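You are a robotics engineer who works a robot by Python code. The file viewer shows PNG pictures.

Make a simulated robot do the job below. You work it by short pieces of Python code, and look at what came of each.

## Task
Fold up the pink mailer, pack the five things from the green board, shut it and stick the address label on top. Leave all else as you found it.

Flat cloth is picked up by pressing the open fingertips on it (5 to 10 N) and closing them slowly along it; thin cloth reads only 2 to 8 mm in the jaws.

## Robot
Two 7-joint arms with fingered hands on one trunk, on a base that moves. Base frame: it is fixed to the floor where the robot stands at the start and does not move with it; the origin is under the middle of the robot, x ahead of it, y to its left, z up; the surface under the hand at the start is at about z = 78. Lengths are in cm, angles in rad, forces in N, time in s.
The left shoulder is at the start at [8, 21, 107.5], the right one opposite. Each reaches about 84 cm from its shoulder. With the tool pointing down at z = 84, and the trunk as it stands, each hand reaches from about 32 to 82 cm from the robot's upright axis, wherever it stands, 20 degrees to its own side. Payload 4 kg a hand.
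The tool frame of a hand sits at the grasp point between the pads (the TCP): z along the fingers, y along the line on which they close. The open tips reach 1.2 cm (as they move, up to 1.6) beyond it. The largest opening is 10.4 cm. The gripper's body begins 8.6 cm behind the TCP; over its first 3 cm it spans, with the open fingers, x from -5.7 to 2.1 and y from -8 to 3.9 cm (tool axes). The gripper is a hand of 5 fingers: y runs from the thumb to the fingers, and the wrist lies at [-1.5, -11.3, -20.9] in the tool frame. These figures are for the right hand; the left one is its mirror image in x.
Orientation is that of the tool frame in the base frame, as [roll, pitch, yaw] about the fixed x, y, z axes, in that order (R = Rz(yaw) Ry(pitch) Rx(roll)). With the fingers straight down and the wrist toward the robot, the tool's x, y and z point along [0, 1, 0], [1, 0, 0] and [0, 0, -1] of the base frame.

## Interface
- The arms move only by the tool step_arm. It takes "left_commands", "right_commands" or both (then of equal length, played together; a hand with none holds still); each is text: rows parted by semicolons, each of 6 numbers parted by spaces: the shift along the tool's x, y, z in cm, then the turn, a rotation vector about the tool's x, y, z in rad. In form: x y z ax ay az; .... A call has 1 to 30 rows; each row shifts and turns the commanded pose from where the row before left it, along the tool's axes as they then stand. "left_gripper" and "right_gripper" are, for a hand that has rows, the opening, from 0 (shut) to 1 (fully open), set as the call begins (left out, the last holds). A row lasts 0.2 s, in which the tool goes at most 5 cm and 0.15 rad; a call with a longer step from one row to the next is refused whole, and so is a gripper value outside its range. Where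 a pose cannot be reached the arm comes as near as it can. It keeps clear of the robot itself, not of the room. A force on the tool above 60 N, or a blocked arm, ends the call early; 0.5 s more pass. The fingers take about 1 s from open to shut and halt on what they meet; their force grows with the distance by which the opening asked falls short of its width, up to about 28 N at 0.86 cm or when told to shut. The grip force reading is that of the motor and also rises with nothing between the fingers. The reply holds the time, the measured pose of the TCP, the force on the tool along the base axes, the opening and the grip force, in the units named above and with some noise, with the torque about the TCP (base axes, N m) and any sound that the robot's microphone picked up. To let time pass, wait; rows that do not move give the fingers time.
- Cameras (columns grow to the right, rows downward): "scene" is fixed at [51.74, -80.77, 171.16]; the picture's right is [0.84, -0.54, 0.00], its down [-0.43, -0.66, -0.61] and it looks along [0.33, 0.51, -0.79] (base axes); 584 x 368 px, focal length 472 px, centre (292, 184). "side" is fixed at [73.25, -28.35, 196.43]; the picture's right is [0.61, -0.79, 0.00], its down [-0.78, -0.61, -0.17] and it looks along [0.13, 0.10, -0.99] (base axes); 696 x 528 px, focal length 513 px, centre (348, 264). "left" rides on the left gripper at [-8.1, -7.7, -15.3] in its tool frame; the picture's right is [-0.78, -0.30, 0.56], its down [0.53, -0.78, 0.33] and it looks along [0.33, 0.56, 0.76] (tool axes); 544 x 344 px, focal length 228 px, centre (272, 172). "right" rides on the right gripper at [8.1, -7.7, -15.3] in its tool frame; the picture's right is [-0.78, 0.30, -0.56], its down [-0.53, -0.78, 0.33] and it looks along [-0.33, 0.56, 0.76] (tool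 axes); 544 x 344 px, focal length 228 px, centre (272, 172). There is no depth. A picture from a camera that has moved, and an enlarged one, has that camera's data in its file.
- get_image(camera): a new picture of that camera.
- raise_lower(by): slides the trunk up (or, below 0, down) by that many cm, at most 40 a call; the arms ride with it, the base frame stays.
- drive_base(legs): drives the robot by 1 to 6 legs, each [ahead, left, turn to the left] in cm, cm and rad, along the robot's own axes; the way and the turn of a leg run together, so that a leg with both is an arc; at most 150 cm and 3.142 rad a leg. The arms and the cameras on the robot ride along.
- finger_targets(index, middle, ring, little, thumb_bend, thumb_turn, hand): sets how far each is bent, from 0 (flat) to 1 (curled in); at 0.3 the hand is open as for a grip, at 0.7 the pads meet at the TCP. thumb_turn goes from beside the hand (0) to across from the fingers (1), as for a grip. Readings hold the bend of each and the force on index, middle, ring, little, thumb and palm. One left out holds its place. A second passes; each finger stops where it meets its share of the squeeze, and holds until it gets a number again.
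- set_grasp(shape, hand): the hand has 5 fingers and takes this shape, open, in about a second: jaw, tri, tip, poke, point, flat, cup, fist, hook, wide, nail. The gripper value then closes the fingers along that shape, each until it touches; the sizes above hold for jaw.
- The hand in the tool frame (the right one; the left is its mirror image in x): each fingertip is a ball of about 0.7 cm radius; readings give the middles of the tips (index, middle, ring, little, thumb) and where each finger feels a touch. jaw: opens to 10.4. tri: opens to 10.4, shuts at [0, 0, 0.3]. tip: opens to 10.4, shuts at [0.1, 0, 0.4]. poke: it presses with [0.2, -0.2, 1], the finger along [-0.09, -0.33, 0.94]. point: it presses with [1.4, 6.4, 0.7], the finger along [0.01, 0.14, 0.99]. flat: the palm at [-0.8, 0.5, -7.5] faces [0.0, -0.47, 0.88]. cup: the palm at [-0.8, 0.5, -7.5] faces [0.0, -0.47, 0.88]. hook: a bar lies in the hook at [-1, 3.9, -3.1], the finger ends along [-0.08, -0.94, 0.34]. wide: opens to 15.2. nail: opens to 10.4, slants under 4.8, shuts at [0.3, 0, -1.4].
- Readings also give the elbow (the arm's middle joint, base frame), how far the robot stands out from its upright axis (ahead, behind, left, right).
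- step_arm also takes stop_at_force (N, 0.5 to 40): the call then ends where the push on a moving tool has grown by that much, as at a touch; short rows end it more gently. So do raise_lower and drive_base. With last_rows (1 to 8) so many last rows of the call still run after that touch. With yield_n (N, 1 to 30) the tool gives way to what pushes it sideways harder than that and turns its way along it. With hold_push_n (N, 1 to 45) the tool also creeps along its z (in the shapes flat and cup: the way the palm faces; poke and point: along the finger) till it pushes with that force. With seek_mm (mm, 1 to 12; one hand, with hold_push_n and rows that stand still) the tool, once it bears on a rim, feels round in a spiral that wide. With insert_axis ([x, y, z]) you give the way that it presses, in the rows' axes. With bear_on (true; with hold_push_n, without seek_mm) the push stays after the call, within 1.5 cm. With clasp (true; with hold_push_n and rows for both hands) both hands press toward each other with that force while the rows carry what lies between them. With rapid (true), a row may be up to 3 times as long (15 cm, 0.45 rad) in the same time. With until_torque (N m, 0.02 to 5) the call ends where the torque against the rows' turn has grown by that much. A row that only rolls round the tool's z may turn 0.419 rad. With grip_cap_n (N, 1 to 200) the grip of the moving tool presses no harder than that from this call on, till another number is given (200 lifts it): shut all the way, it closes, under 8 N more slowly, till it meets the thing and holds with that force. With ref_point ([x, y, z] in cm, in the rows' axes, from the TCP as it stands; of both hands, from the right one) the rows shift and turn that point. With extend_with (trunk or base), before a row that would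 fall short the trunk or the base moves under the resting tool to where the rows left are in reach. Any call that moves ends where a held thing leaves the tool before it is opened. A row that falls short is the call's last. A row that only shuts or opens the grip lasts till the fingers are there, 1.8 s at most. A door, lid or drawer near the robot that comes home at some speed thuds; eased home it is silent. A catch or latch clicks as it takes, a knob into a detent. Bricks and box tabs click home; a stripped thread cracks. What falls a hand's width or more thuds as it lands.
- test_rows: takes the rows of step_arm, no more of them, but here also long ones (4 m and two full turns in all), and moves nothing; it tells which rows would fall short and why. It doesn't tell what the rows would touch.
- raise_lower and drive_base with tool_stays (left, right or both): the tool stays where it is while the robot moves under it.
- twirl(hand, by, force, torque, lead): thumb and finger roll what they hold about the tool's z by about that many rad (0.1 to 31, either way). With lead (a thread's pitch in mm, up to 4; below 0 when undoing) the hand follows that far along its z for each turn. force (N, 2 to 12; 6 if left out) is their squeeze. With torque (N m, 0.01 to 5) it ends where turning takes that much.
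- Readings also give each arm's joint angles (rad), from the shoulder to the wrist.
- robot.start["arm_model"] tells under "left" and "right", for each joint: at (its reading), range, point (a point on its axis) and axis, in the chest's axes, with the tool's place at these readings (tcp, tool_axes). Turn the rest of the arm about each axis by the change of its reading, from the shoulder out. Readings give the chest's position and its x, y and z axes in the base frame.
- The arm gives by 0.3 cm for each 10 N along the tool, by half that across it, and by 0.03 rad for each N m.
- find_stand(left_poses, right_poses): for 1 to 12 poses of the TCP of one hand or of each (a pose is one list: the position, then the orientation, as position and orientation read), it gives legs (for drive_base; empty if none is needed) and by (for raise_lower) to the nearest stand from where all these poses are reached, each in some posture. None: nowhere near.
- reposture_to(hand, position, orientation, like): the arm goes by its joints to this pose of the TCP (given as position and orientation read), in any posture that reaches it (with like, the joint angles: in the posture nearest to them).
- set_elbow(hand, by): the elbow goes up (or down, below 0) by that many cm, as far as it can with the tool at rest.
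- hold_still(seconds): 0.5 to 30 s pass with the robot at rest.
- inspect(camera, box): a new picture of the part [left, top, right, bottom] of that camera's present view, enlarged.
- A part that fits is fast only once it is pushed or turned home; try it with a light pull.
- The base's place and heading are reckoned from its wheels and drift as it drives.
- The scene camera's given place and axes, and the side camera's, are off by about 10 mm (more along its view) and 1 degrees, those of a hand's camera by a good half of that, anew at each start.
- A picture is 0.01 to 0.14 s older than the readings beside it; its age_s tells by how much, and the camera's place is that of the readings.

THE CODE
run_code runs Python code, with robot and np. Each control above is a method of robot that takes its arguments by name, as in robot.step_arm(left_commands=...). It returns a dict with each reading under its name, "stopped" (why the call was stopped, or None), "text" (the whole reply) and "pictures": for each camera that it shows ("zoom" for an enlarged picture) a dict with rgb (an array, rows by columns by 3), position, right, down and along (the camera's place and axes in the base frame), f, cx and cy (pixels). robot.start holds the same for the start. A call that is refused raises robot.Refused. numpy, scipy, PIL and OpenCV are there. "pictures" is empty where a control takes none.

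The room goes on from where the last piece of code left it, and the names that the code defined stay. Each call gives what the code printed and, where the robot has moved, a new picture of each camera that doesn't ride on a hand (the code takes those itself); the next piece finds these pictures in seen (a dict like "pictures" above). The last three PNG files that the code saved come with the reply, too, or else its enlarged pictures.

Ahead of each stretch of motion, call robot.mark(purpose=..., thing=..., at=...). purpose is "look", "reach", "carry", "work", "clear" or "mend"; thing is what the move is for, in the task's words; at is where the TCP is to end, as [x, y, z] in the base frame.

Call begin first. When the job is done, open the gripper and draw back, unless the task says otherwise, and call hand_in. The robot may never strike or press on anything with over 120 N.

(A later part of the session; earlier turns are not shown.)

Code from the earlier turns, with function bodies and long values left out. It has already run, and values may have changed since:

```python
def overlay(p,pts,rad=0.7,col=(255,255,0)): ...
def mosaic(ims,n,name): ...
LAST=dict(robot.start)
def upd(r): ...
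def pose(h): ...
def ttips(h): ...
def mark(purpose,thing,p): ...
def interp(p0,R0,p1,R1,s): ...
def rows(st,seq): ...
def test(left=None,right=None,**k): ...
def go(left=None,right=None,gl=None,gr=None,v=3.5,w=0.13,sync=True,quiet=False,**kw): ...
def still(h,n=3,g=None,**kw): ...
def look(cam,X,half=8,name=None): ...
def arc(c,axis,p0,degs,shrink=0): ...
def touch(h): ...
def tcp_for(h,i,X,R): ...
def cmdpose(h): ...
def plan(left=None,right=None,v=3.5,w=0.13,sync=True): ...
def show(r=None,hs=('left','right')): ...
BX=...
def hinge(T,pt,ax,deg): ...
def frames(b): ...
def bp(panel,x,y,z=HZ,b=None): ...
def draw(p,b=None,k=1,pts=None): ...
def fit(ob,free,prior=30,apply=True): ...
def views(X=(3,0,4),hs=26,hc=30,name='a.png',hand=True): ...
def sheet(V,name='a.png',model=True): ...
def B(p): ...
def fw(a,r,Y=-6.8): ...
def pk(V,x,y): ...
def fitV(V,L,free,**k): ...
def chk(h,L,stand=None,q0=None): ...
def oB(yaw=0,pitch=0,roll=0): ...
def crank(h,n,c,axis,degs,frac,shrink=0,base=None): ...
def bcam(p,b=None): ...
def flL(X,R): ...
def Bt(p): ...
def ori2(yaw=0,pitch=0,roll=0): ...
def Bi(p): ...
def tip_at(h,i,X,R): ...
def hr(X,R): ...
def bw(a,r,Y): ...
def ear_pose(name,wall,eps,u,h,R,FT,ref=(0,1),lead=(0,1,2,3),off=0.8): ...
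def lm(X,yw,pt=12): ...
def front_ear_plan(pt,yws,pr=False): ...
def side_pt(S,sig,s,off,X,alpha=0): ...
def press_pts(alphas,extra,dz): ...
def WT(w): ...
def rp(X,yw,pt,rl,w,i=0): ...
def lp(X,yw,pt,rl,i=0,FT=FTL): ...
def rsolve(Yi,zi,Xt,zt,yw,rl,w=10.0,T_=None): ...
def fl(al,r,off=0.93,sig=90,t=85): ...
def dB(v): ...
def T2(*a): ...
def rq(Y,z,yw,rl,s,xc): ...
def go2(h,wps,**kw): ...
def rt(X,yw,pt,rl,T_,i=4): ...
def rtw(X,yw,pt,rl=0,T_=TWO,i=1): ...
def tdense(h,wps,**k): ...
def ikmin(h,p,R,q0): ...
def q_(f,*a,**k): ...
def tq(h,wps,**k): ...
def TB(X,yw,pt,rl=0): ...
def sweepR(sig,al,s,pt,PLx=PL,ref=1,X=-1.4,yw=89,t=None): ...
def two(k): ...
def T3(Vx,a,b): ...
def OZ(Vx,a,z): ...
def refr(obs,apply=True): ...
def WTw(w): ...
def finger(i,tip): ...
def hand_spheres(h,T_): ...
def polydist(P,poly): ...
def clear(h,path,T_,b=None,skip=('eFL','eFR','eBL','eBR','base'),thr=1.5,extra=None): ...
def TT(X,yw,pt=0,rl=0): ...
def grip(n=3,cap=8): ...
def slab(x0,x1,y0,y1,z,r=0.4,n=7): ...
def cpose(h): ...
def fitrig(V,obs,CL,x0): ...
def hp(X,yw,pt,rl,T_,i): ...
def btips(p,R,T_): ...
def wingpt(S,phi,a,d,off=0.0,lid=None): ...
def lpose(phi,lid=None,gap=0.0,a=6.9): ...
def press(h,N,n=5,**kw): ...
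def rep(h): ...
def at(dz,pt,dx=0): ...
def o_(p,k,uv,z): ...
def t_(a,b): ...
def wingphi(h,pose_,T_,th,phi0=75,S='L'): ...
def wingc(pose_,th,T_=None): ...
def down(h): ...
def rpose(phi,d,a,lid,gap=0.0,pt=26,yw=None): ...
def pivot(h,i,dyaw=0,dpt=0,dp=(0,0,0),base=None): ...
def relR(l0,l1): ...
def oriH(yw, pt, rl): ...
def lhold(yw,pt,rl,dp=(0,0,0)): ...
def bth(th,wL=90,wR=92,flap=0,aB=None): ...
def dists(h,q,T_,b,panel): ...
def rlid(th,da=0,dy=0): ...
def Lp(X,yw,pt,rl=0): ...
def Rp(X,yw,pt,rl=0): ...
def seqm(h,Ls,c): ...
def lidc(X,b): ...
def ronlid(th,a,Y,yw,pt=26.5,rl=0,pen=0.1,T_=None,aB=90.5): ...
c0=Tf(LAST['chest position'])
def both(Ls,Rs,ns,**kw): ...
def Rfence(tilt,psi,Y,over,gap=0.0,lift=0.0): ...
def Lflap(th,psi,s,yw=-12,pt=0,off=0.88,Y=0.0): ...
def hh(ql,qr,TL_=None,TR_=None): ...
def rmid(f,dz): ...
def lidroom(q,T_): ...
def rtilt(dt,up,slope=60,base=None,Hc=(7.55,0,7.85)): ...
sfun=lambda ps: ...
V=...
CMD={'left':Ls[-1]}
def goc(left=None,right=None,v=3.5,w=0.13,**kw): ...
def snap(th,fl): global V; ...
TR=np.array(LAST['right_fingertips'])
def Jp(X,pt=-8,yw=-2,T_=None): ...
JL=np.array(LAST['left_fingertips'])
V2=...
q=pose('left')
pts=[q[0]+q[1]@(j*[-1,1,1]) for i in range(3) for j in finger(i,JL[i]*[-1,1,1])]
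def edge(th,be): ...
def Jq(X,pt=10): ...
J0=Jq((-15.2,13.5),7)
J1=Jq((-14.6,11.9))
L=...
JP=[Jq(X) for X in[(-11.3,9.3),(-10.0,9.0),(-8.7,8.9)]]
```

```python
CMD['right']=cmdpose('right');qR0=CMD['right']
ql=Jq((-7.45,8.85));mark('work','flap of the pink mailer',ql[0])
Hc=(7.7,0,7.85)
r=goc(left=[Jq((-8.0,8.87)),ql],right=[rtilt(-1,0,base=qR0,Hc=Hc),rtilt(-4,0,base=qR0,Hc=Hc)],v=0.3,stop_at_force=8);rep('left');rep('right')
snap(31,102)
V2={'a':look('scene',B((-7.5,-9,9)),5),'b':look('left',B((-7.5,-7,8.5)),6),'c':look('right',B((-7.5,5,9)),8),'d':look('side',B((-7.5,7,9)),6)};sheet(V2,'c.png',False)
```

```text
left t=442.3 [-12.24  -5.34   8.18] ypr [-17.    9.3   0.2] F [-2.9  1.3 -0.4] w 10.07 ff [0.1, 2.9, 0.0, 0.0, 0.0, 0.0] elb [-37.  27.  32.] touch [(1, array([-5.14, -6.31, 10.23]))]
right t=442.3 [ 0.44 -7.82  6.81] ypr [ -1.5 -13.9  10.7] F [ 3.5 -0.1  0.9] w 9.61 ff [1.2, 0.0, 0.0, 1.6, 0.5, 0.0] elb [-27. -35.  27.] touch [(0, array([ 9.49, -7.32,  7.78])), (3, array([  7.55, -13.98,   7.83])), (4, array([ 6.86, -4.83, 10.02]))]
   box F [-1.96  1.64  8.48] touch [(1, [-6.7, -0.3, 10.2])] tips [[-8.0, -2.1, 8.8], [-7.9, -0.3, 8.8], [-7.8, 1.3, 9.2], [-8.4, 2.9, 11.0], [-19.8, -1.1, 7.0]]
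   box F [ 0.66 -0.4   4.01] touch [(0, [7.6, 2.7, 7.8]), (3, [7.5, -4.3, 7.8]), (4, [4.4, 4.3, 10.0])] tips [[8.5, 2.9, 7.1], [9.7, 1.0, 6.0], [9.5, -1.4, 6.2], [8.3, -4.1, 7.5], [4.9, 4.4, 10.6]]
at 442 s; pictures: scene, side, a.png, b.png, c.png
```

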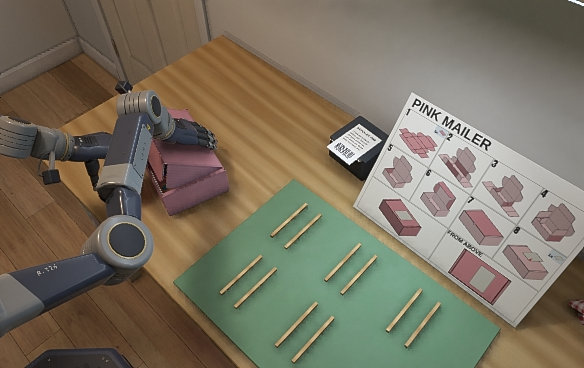

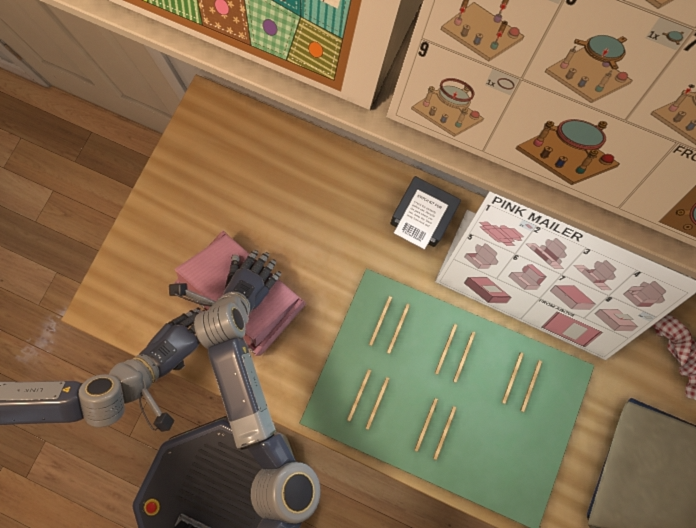

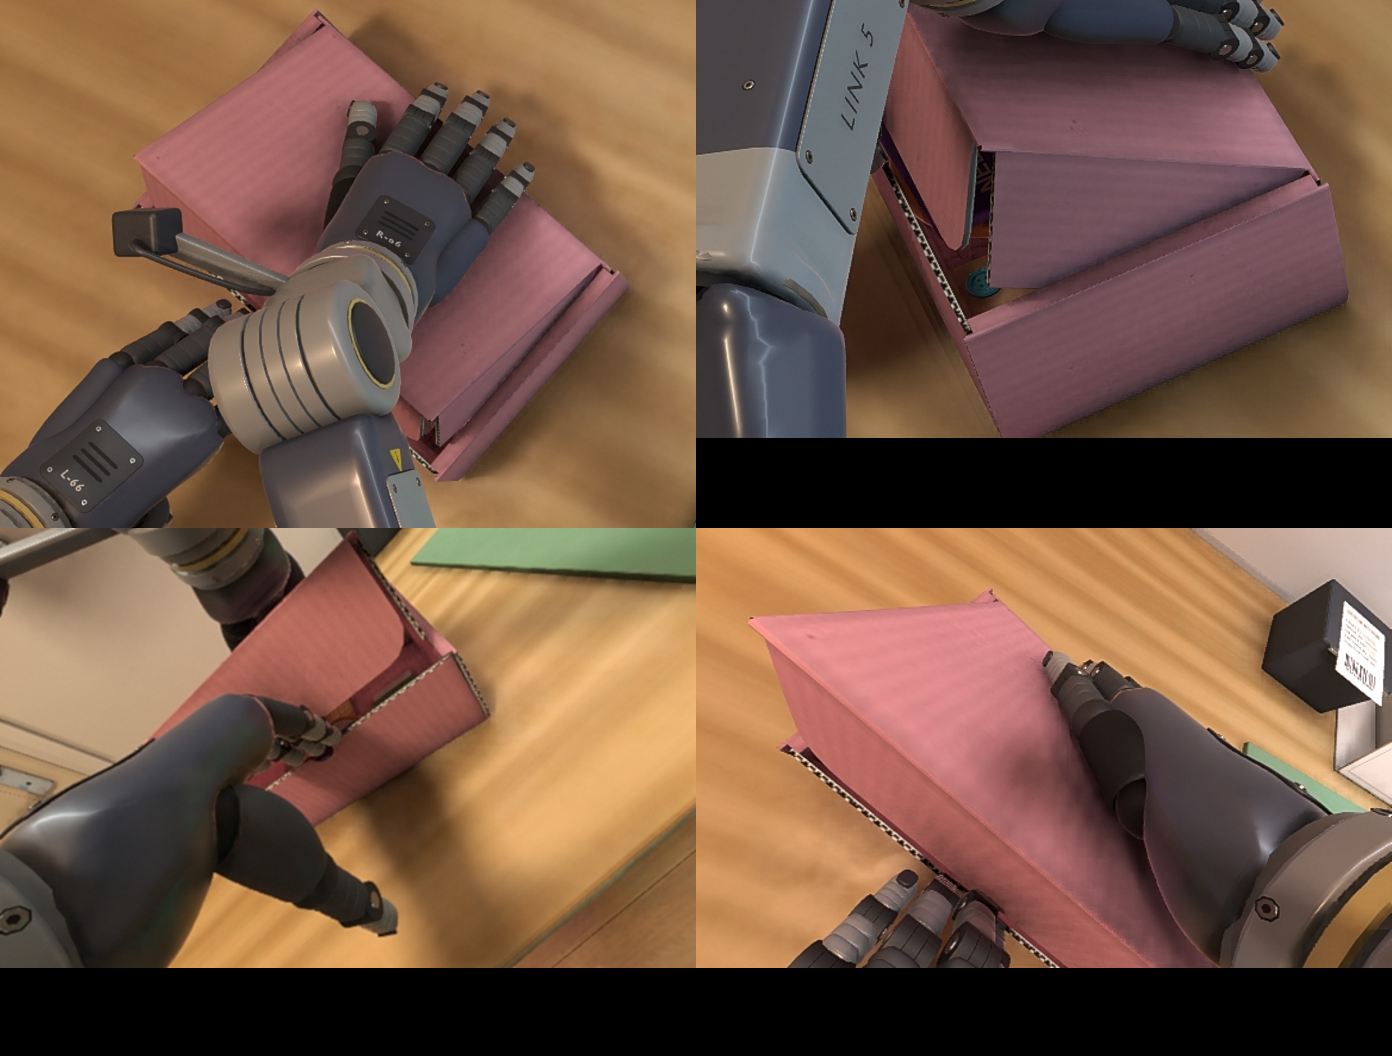

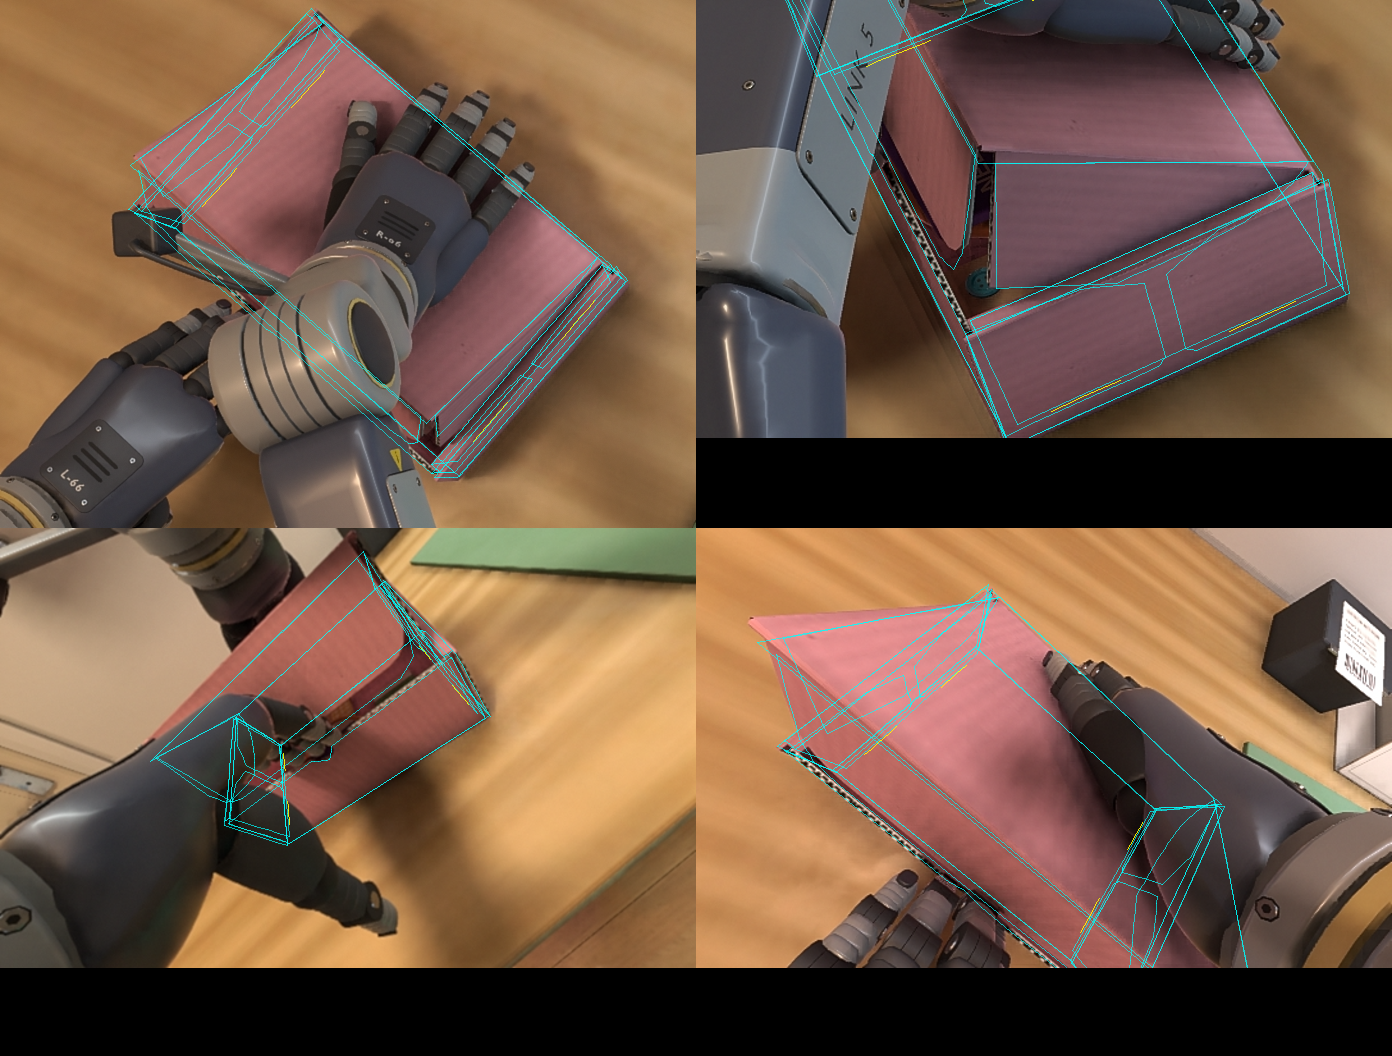

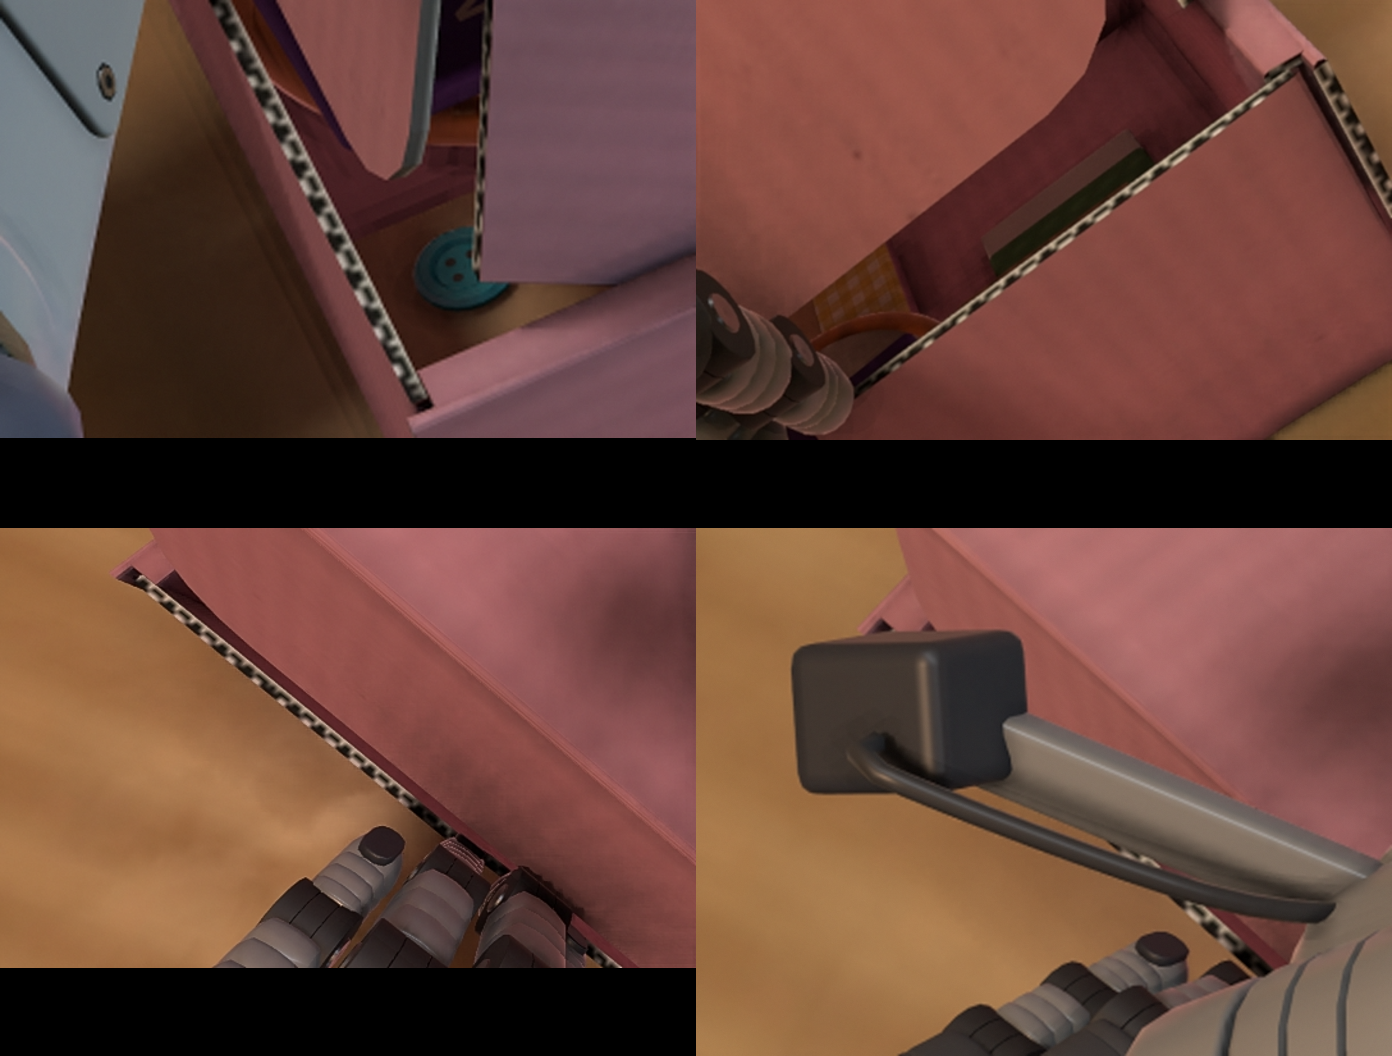

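```python
ql=Jq((-7.25,8.85))
for dt in(-8,-12,-16,-20,-26,-34): print(dt,hh(ql,rtilt(dt,0,base=qR0,Hc=Hc),JL,TR),lidroom(rtilt(dt,0,base=qR0,Hc=Hc),TR))
qr=rtilt(-16,0,base=qR0,Hc=Hc);mark('work','lid of the pink mailer',qr[0])
CMD['L0']=CMD['left']
r=goc(left=[ql,ql,ql,ql,ql,ql],right=[rtilt(dt,0,base=qR0,Hc=Hc) for dt in(-6,-8,-10,-12,-14,-16)],stop_at_force=10);rep('left');rep('right')
snap(22,98)
V2={'a':look('scene',B((-7.5,-9,9)),5),'b':look('left',B((-7.5,-7,8.5)),6),'c':look('right',B((-7.5,5,9)),8),'d':look('side',B((-7.5,7,9)),6)};sheet(V2,'c.png',False)
```

```text
-8 (3.3, 'middle2', 'thenar') {'thumb': 28, 'thenar': 26, 'palm': 31, 'wrist': 38}
-12 (2.6, 'middle2', 'thenar') {'thumb': 24, 'thenar': 22, 'palm': 27, 'wrist': 34}
-16 (1.9, 'middle2', 'thenar') {'thumb': 20, 'thenar': 18, 'palm': 23, 'wrist': 30}
-20 (1.3, 'middle2', 'thenar') {'thumb': 16, 'thenar': 14, 'palm': 19, 'wrist': 26}
-26 (0.2, 'index1', 'wrist') {'thumb': 10, 'thenar': 8, 'palm': 13, 'wrist': 20}
-34 (-2.1, 'palm', 'camera') {'thumb': 2, 'thenar': 0, 'palm': 5, 'wrist': 12}
left t=444.0 [-12.11  -5.38   8.13] ypr [-16.8   9.1   0.1] F [-2.8  1.7  0.2] w 10.05 ff [0.0, 3.7, 0.0, 0.1, 0.0, 0.0] elb [-37.  28.  32.] touch [(1, array([-5.19, -6.35, 10.15]))]
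right t=444.0 [ 0.88 -7.89  5.31] ypr [-2.2 -2.3  8. ] F [ 3.4 -1.9  5.4] w 0.0 ff [1.2, 0.1, 0.0, 0.3, 4.8, 0.1] elb [-28. -37.  25.] touch [(0, array([ 9.19, -7.48,  8.15])), (4, array([ 6.59, -4.65,  9.82]))]
   box F [-1.96  1.64  8.48] touch [(1, [-6.8, -0.4, 10.1])] tips [[-7.8, -2.1, 8.7], [-7.9, -0.3, 8.6], [-7.7, 1.3, 9.1], [-8.2, 2.9, 10.9], [-19.7, -1.2, 7.0]]
   box F [ 0.66 -0.4   4.01] touch [(0, [7.4, 2.4, 8.2]), (4, [4.1, 4.4, 9.8])] tips [[8.8, 3.0, 7.6], [10.1, 1.0, 6.7], [9.8, -1.4, 6.8], [8.4, -4.2, 7.9], [4.5, 4.3, 10.4]]
at 444 s; pictures: scene, side, a.png, b.png, c.png
```

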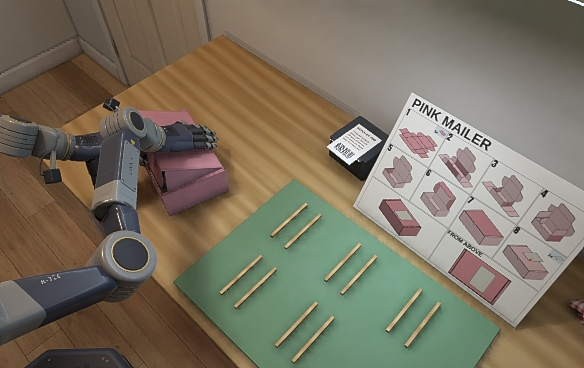

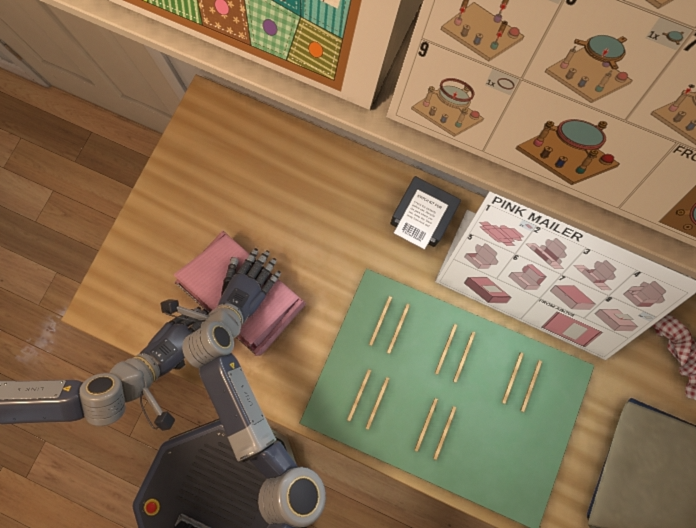

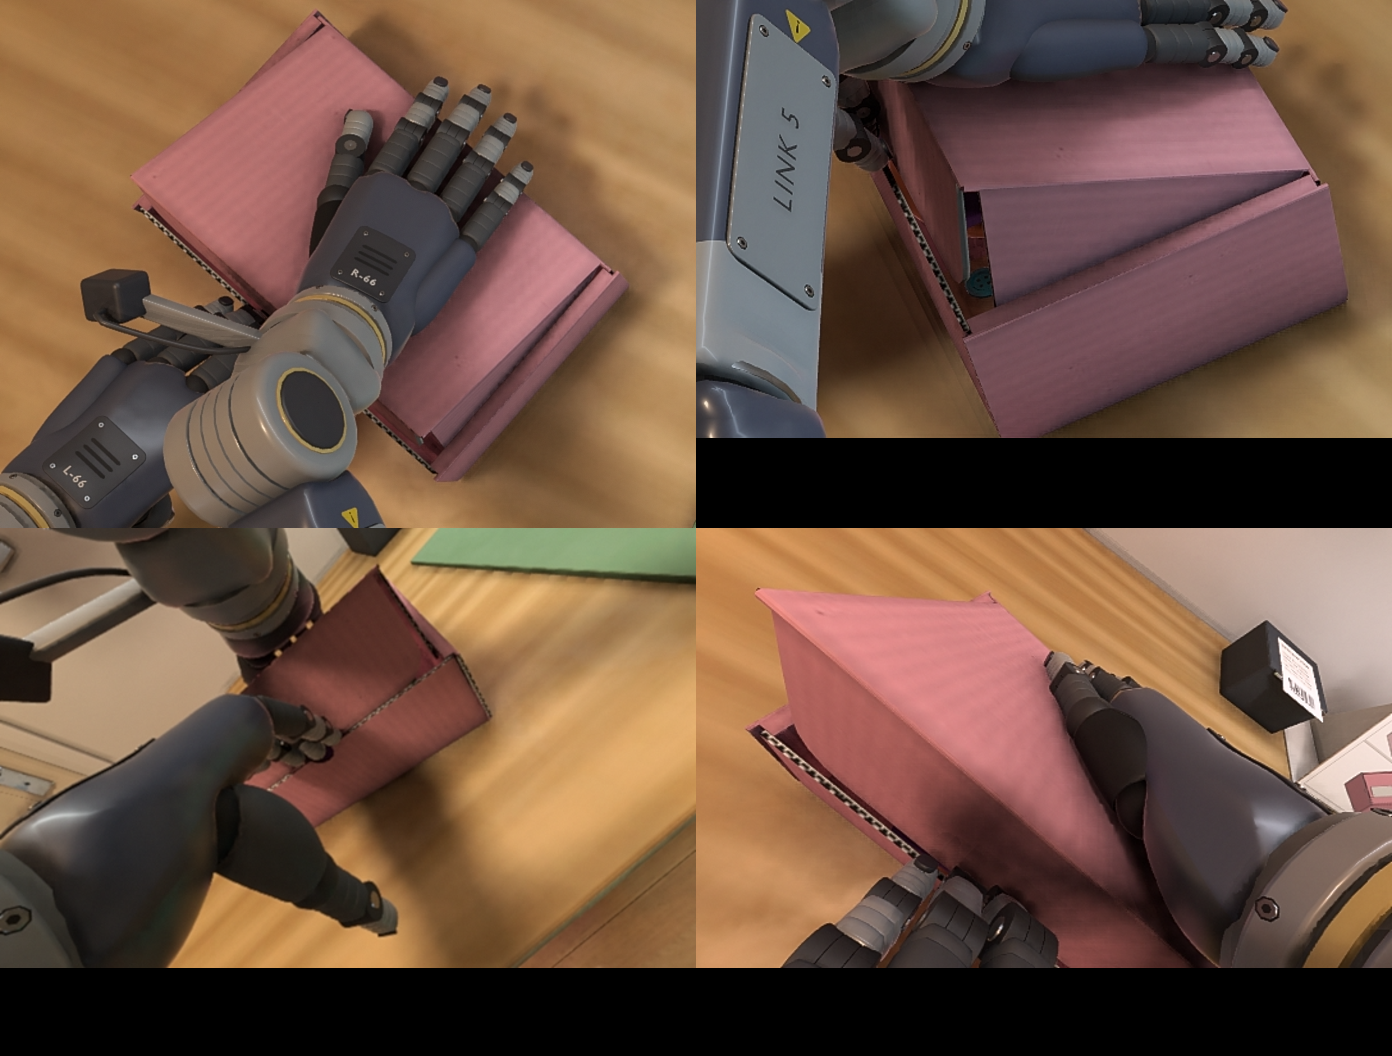

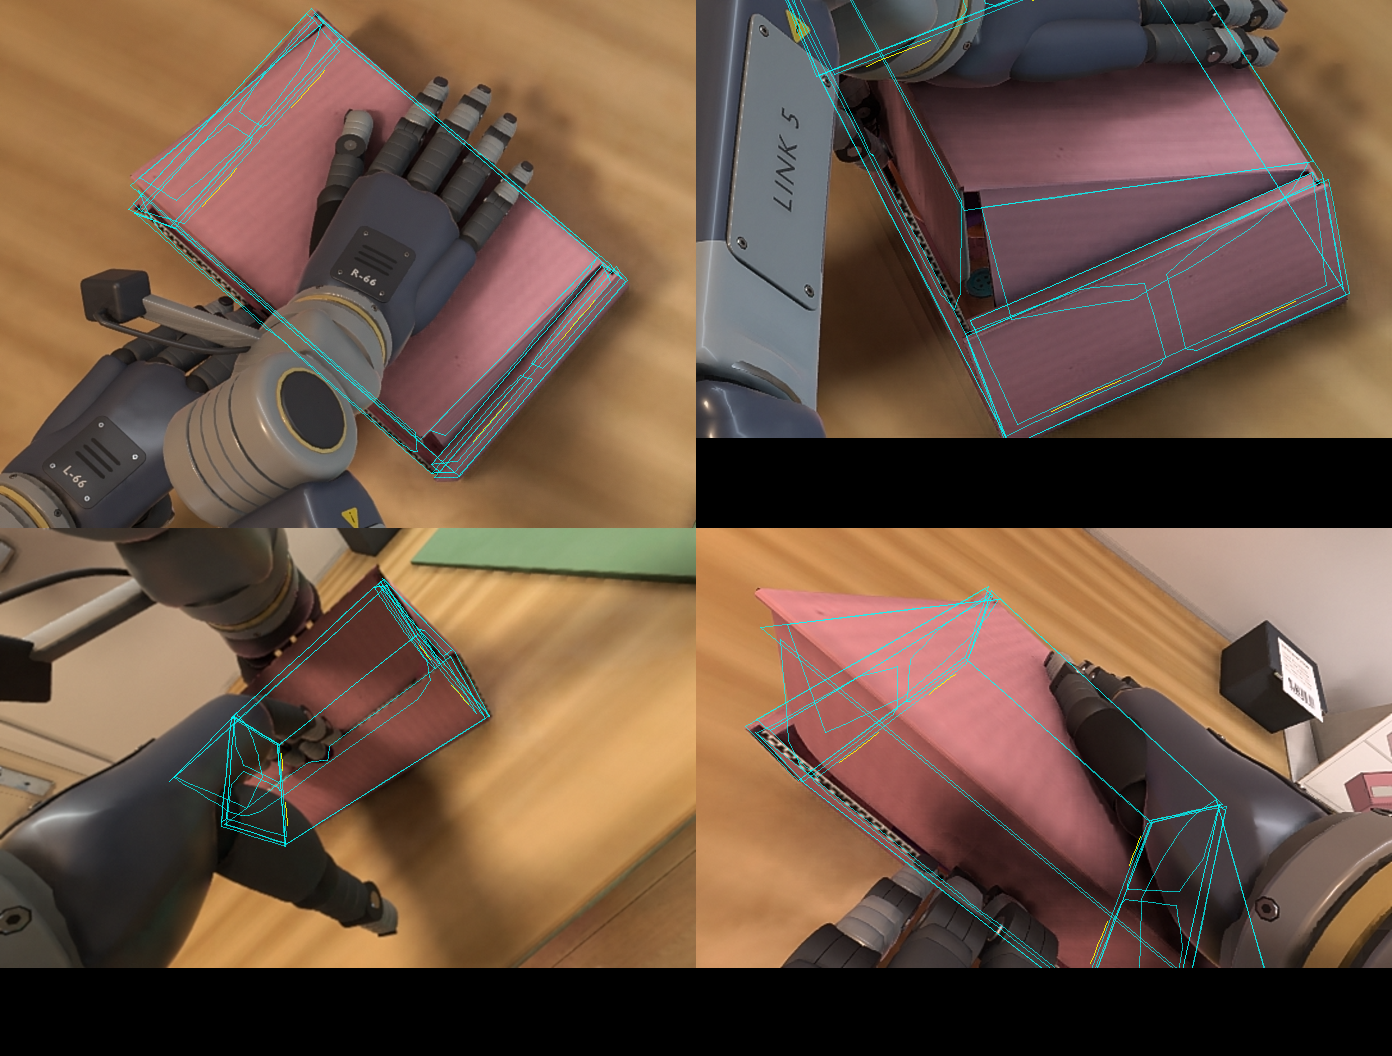

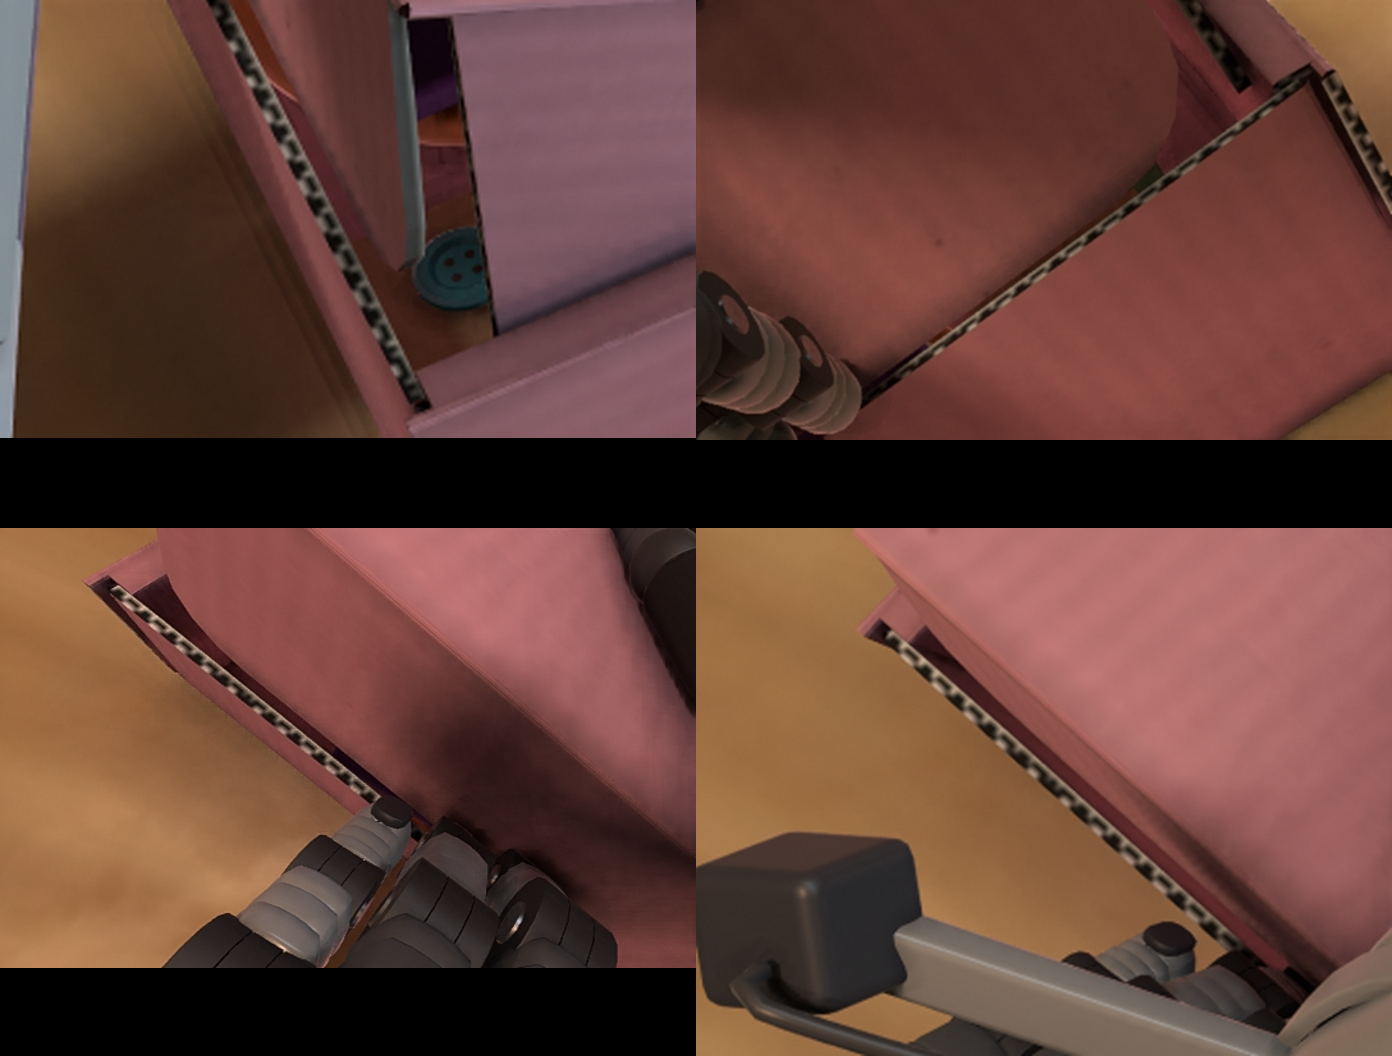

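```python
qP=(np.array([-17.,13,15]),ori2(-20,2,0))
LS=[ql,ql,Jq((-7.5,8.85)),Jq((-8.3,8.9)),hp((-10.5,1.5,9.2),-1,10,0,JL,1),hp((-12.5,6,10.5),-2,8,0,JL,1),hp((-14,11,12.5),-3,5,0,JL,1),qP]
DT=[-18,-20,-22,-24,-26,-29,-33,-37]
RS=[rtilt(dt,0,base=qR0,Hc=Hc) for dt in DT]
print([hh(a,b,JL,TR) for a,b in zip(LS,RS)]);print(seqm('left',LS,c0),seqm('right',RS+[rtilt(-44,0,base=qR0,Hc=Hc)],c0));print(btips(*qP,JL).round(1))
for dt in(-37,-41,-44): q=rtilt(dt,0,base=qR0,Hc=Hc);print(dt,btips(*q,TR).round(1).tolist(),hh(qP,q,JL,TR))
```

```text
[(1.6, 'middle2', 'thenar'), (1.3, 'middle2', 'thenar'), (1.2, 'middle2', 'thenar'), (1.3, 'index1', 'wrist'), (2.0, 'ring1', 'camera'), (0.5, 'middle1', 'camera'), (2.4, 'index2', 'camera'), (7.4, 'index2', 'camera')]
[np.float64(0.65), np.float64(0.65), np.float64(0.64), np.float64(0.61), np.float64(0.55), np.float64(0.52), np.float64(0.51), np.float64(0.48)] [np.float64(0.81), np.float64(0.83), np.float64(0.84), np.float64(0.85), np.float64(0.86), np.float64(0.87), np.float64(0.87), np.float64(0.86), np.float64(0.82)]
[[-17.6  14.   15. ]
 [-17.   15.7  14.8]
 [-16.9  17.3  15.4]
 [-17.4  19.1  17.2]
 [-28.8  14.9  14.5]]
-37 [[8.8, 3.1, 7.3], [10.6, 1.2, 7.4], [10.3, -1.1, 7.5], [8.5, -3.8, 7.5], [3.9, 4.6, 8.7]] (7.4, 'index2', 'camera')
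-41 [[8.9, 3.1, 7.4], [10.6, 1.2, 7.6], [10.3, -1.1, 7.6], [8.5, -3.8, 7.6], [3.9, 4.6, 8.4]] (7.5, 'index3', 'camera')
-44 [[8.9, 3.1, 7.4], [10.6, 1.2, 7.8], [10.3, -1.1, 7.8], [8.5, -3.8, 7.6], [3.8, 4.6, 8.2]] (7.6, 'index3', 'camera')
at 444 s; pictures: none, as the robot has not moved
```

```python
qP=(np.array([-17.,14,12]),ori2(-20,2,0))
LS=[ql,ql,Jq((-7.5,8.85)),Jq((-8.6,8.8)),hp((-11.3,1.2,7.8),-1,10,0,JL,1),hp((-13.3,6,7.2),-2,8,0,JL,1),hp((-14.5,12,8.0),-3,5,0,JL,1),qP]
DT=[-18,-20,-22,-24,-25,-26,-28,-34]
RS=[rtilt(dt,0,base=qR0,Hc=Hc) for dt in DT]
NS=[1,1,1,1,2,2,2,3]
def sync(wps,q0,ns):
    o=[]
    for q,n in zip(wps,ns): o+=[interp(q0[0],q0[1],q[0],q[1],(k+1)/n) for k in range(n)];q0=q
    return o
DL=sync(LS,CMD['left'],NS);DR=sync(RS,CMD['right'],NS)
print([hh(a,b,JL,TR)[0] for a,b in zip(DL,DR)],seqm('left',LS,c0))
mark('work','lid of the pink mailer',RS[3][0])
r=goc(left=DL[:4],right=DR[:4],v=4.9,w=0.149,stop_at_force=12);rep('left');rep('right')
snap(19,93)
```

```text
[1.6, 1.3, 1.2, 1.6, 2.9, 4.0, 4.2, 4.7, 5.2, 6.3, 6.5, 7.4, 8.7] [np.float64(0.65), np.float64(0.65), np.float64(0.64), np.float64(0.61), np.float64(0.54), np.float64(0.55), np.float64(0.52), np.float64(0.45)]
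left t=445.7 [-13.22  -5.11   8.15] ypr [-17.    9.8   0.3] F [ 0.2  0.1 -0.1] w 10.11 ff [0.1, 0.0, 0.0, 0.0, 0.0, 0.0] elb [-38.  28.  31.] touch None
right t=445.7 [ 1.21 -8.03  4.25] ypr [-1.9  5.4  6.4] F [ 0.2 -2.1  4.3] w 9.61 ff [0.0, 0.0, 0.1, 0.0, 5.1, 0.0] elb [-28. -37.  24.] touch [(4, array([ 6.31, -4.58,  9.21]))]
   box F [-1.96  1.64  8.48] touch [] tips [[-9.0, -2.1, 8.8], [-8.9, -0.5, 8.8], [-8.9, 1.3, 9.2], [-9.4, 2.8, 11.0], [-20.6, -1.1, 7.0]]
   box F [ 0.66 -0.4   4.01] touch [(4, [3.8, 4.4, 9.2])] tips [[8.7, 2.9, 7.7], [10.1, 1.0, 7.1], [9.9, -1.4, 7.2], [8.3, -4.2, 8.0], [4.0, 4.4, 9.9]]
at 446 s; pictures: scene, side, a.png, b.png
```

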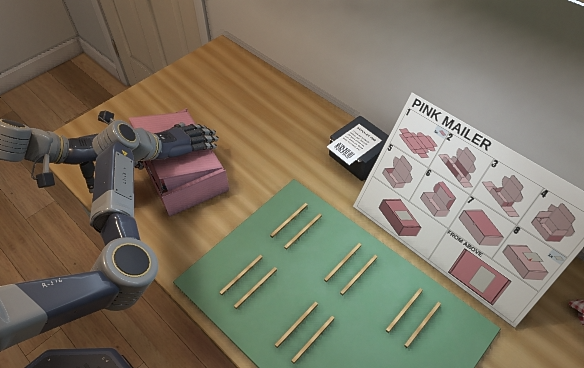

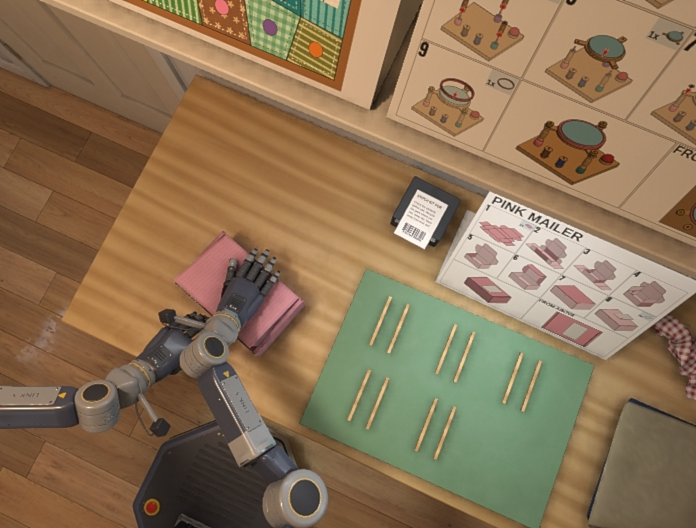

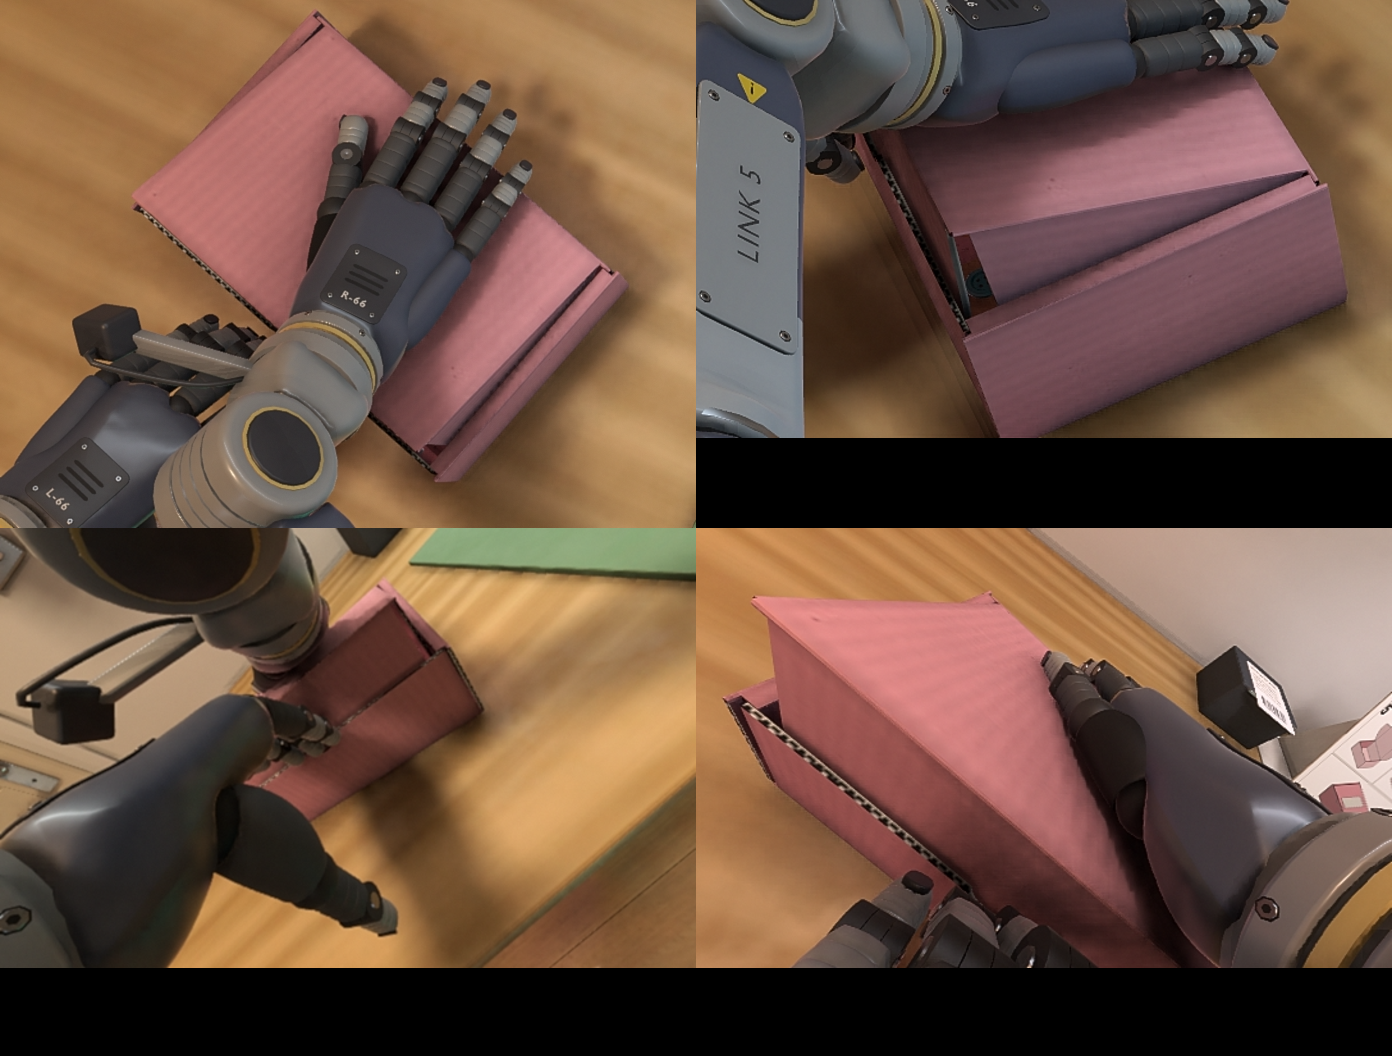

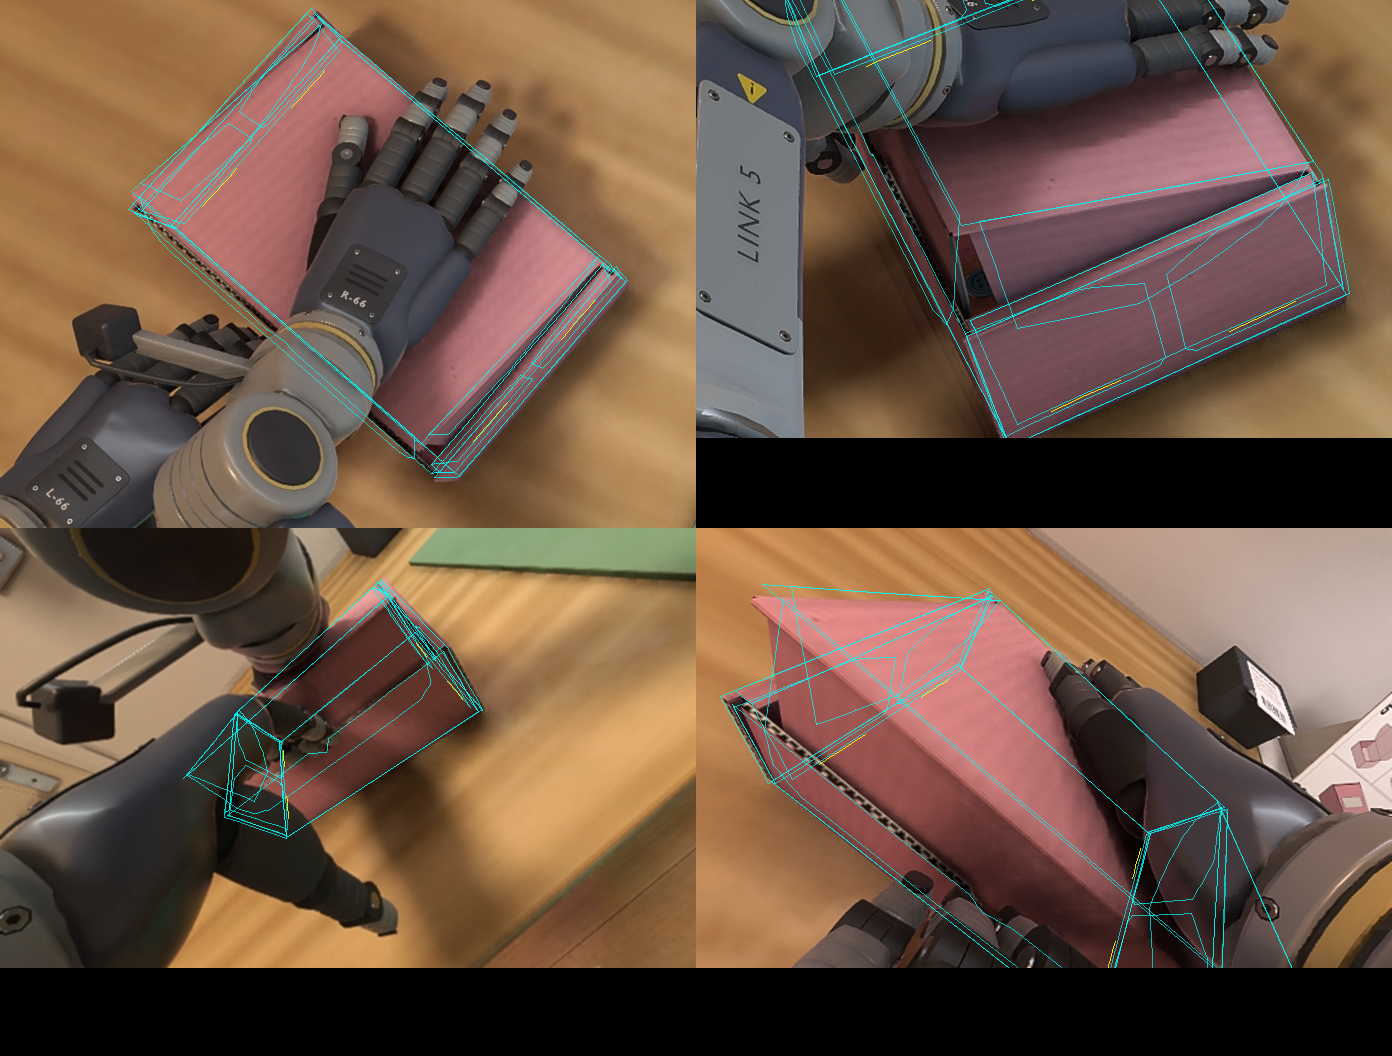

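```python
mark('clear','flap of the pink mailer',qP[0])
r=goc(left=DL[4:],right=DR[4:],v=4.9,w=0.149);rep('right')
RS=[rtilt(dt,0,base=qR0,Hc=Hc) for dt in(-37,-39.5,-41.5,-43,-44.5)]
mark('work','lid of the pink mailer',RS[-1][0])
r=goc(right=RS,stop_at_force=9);rep('right')
snap(0,88)
```

```text
left t=449.7 [-16.9   13.96  12.28] ypr [-20.4   1.6  -0.1] F [ 0.2  0.3 -0.7] w 10.06 ff [0.1, 0.0, 0.0, 0.0, 0.0, 0.0] elb [-51.  20.  14.] touch None
right t=449.7 [ 1.97 -8.12  2.9 ] ypr [-1.5 15.2  4. ] F [ 1.2 -1.4  6.6] w 0.0 ff [0.7, 0.0, 0.0, 0.1, 5.4, 0.0] elb [-29. -37.  23.] touch [(0, array([ 9.11, -7.24,  7.98])), (4, array([ 6.03, -4.57,  8.7 ]))]
   box F [ 0.66 -0.4   4.01] touch [(0, [7.2, 2.6, 8.0]), (4, [3.5, 4.4, 8.7])] tips [[8.8, 3.0, 8.0], [10.2, 1.1, 7.5], [9.9, -1.3, 7.5], [8.2, -4.1, 8.1], [3.8, 4.3, 9.2]]
right t=451.2 [ 3.04 -8.47  1.77] ypr [-0.4 25.4  1.1] F [ 0.6 -0.1  5.2] w 9.58 ff [0.5, 0.1, 0.0, 0.2, 4.9, 0.0] elb [-30. -37.  22.] touch [(0, array([ 9.13, -7.34,  8.  ])), (4, array([ 5.98, -4.62,  7.94]))]
   box F [ 0.66 -0.4   4.01] touch [(0, [7.3, 2.5, 8.0]), (4, [3.5, 4.3, 7.9])] tips [[8.8, 2.9, 8.0], [10.4, 1.1, 8.1], [10.1, -1.3, 8.0], [8.3, -4.2, 8.3], [3.6, 4.3, 8.6]]
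at 451 s; pictures: scene, side, a.png, b.png
```

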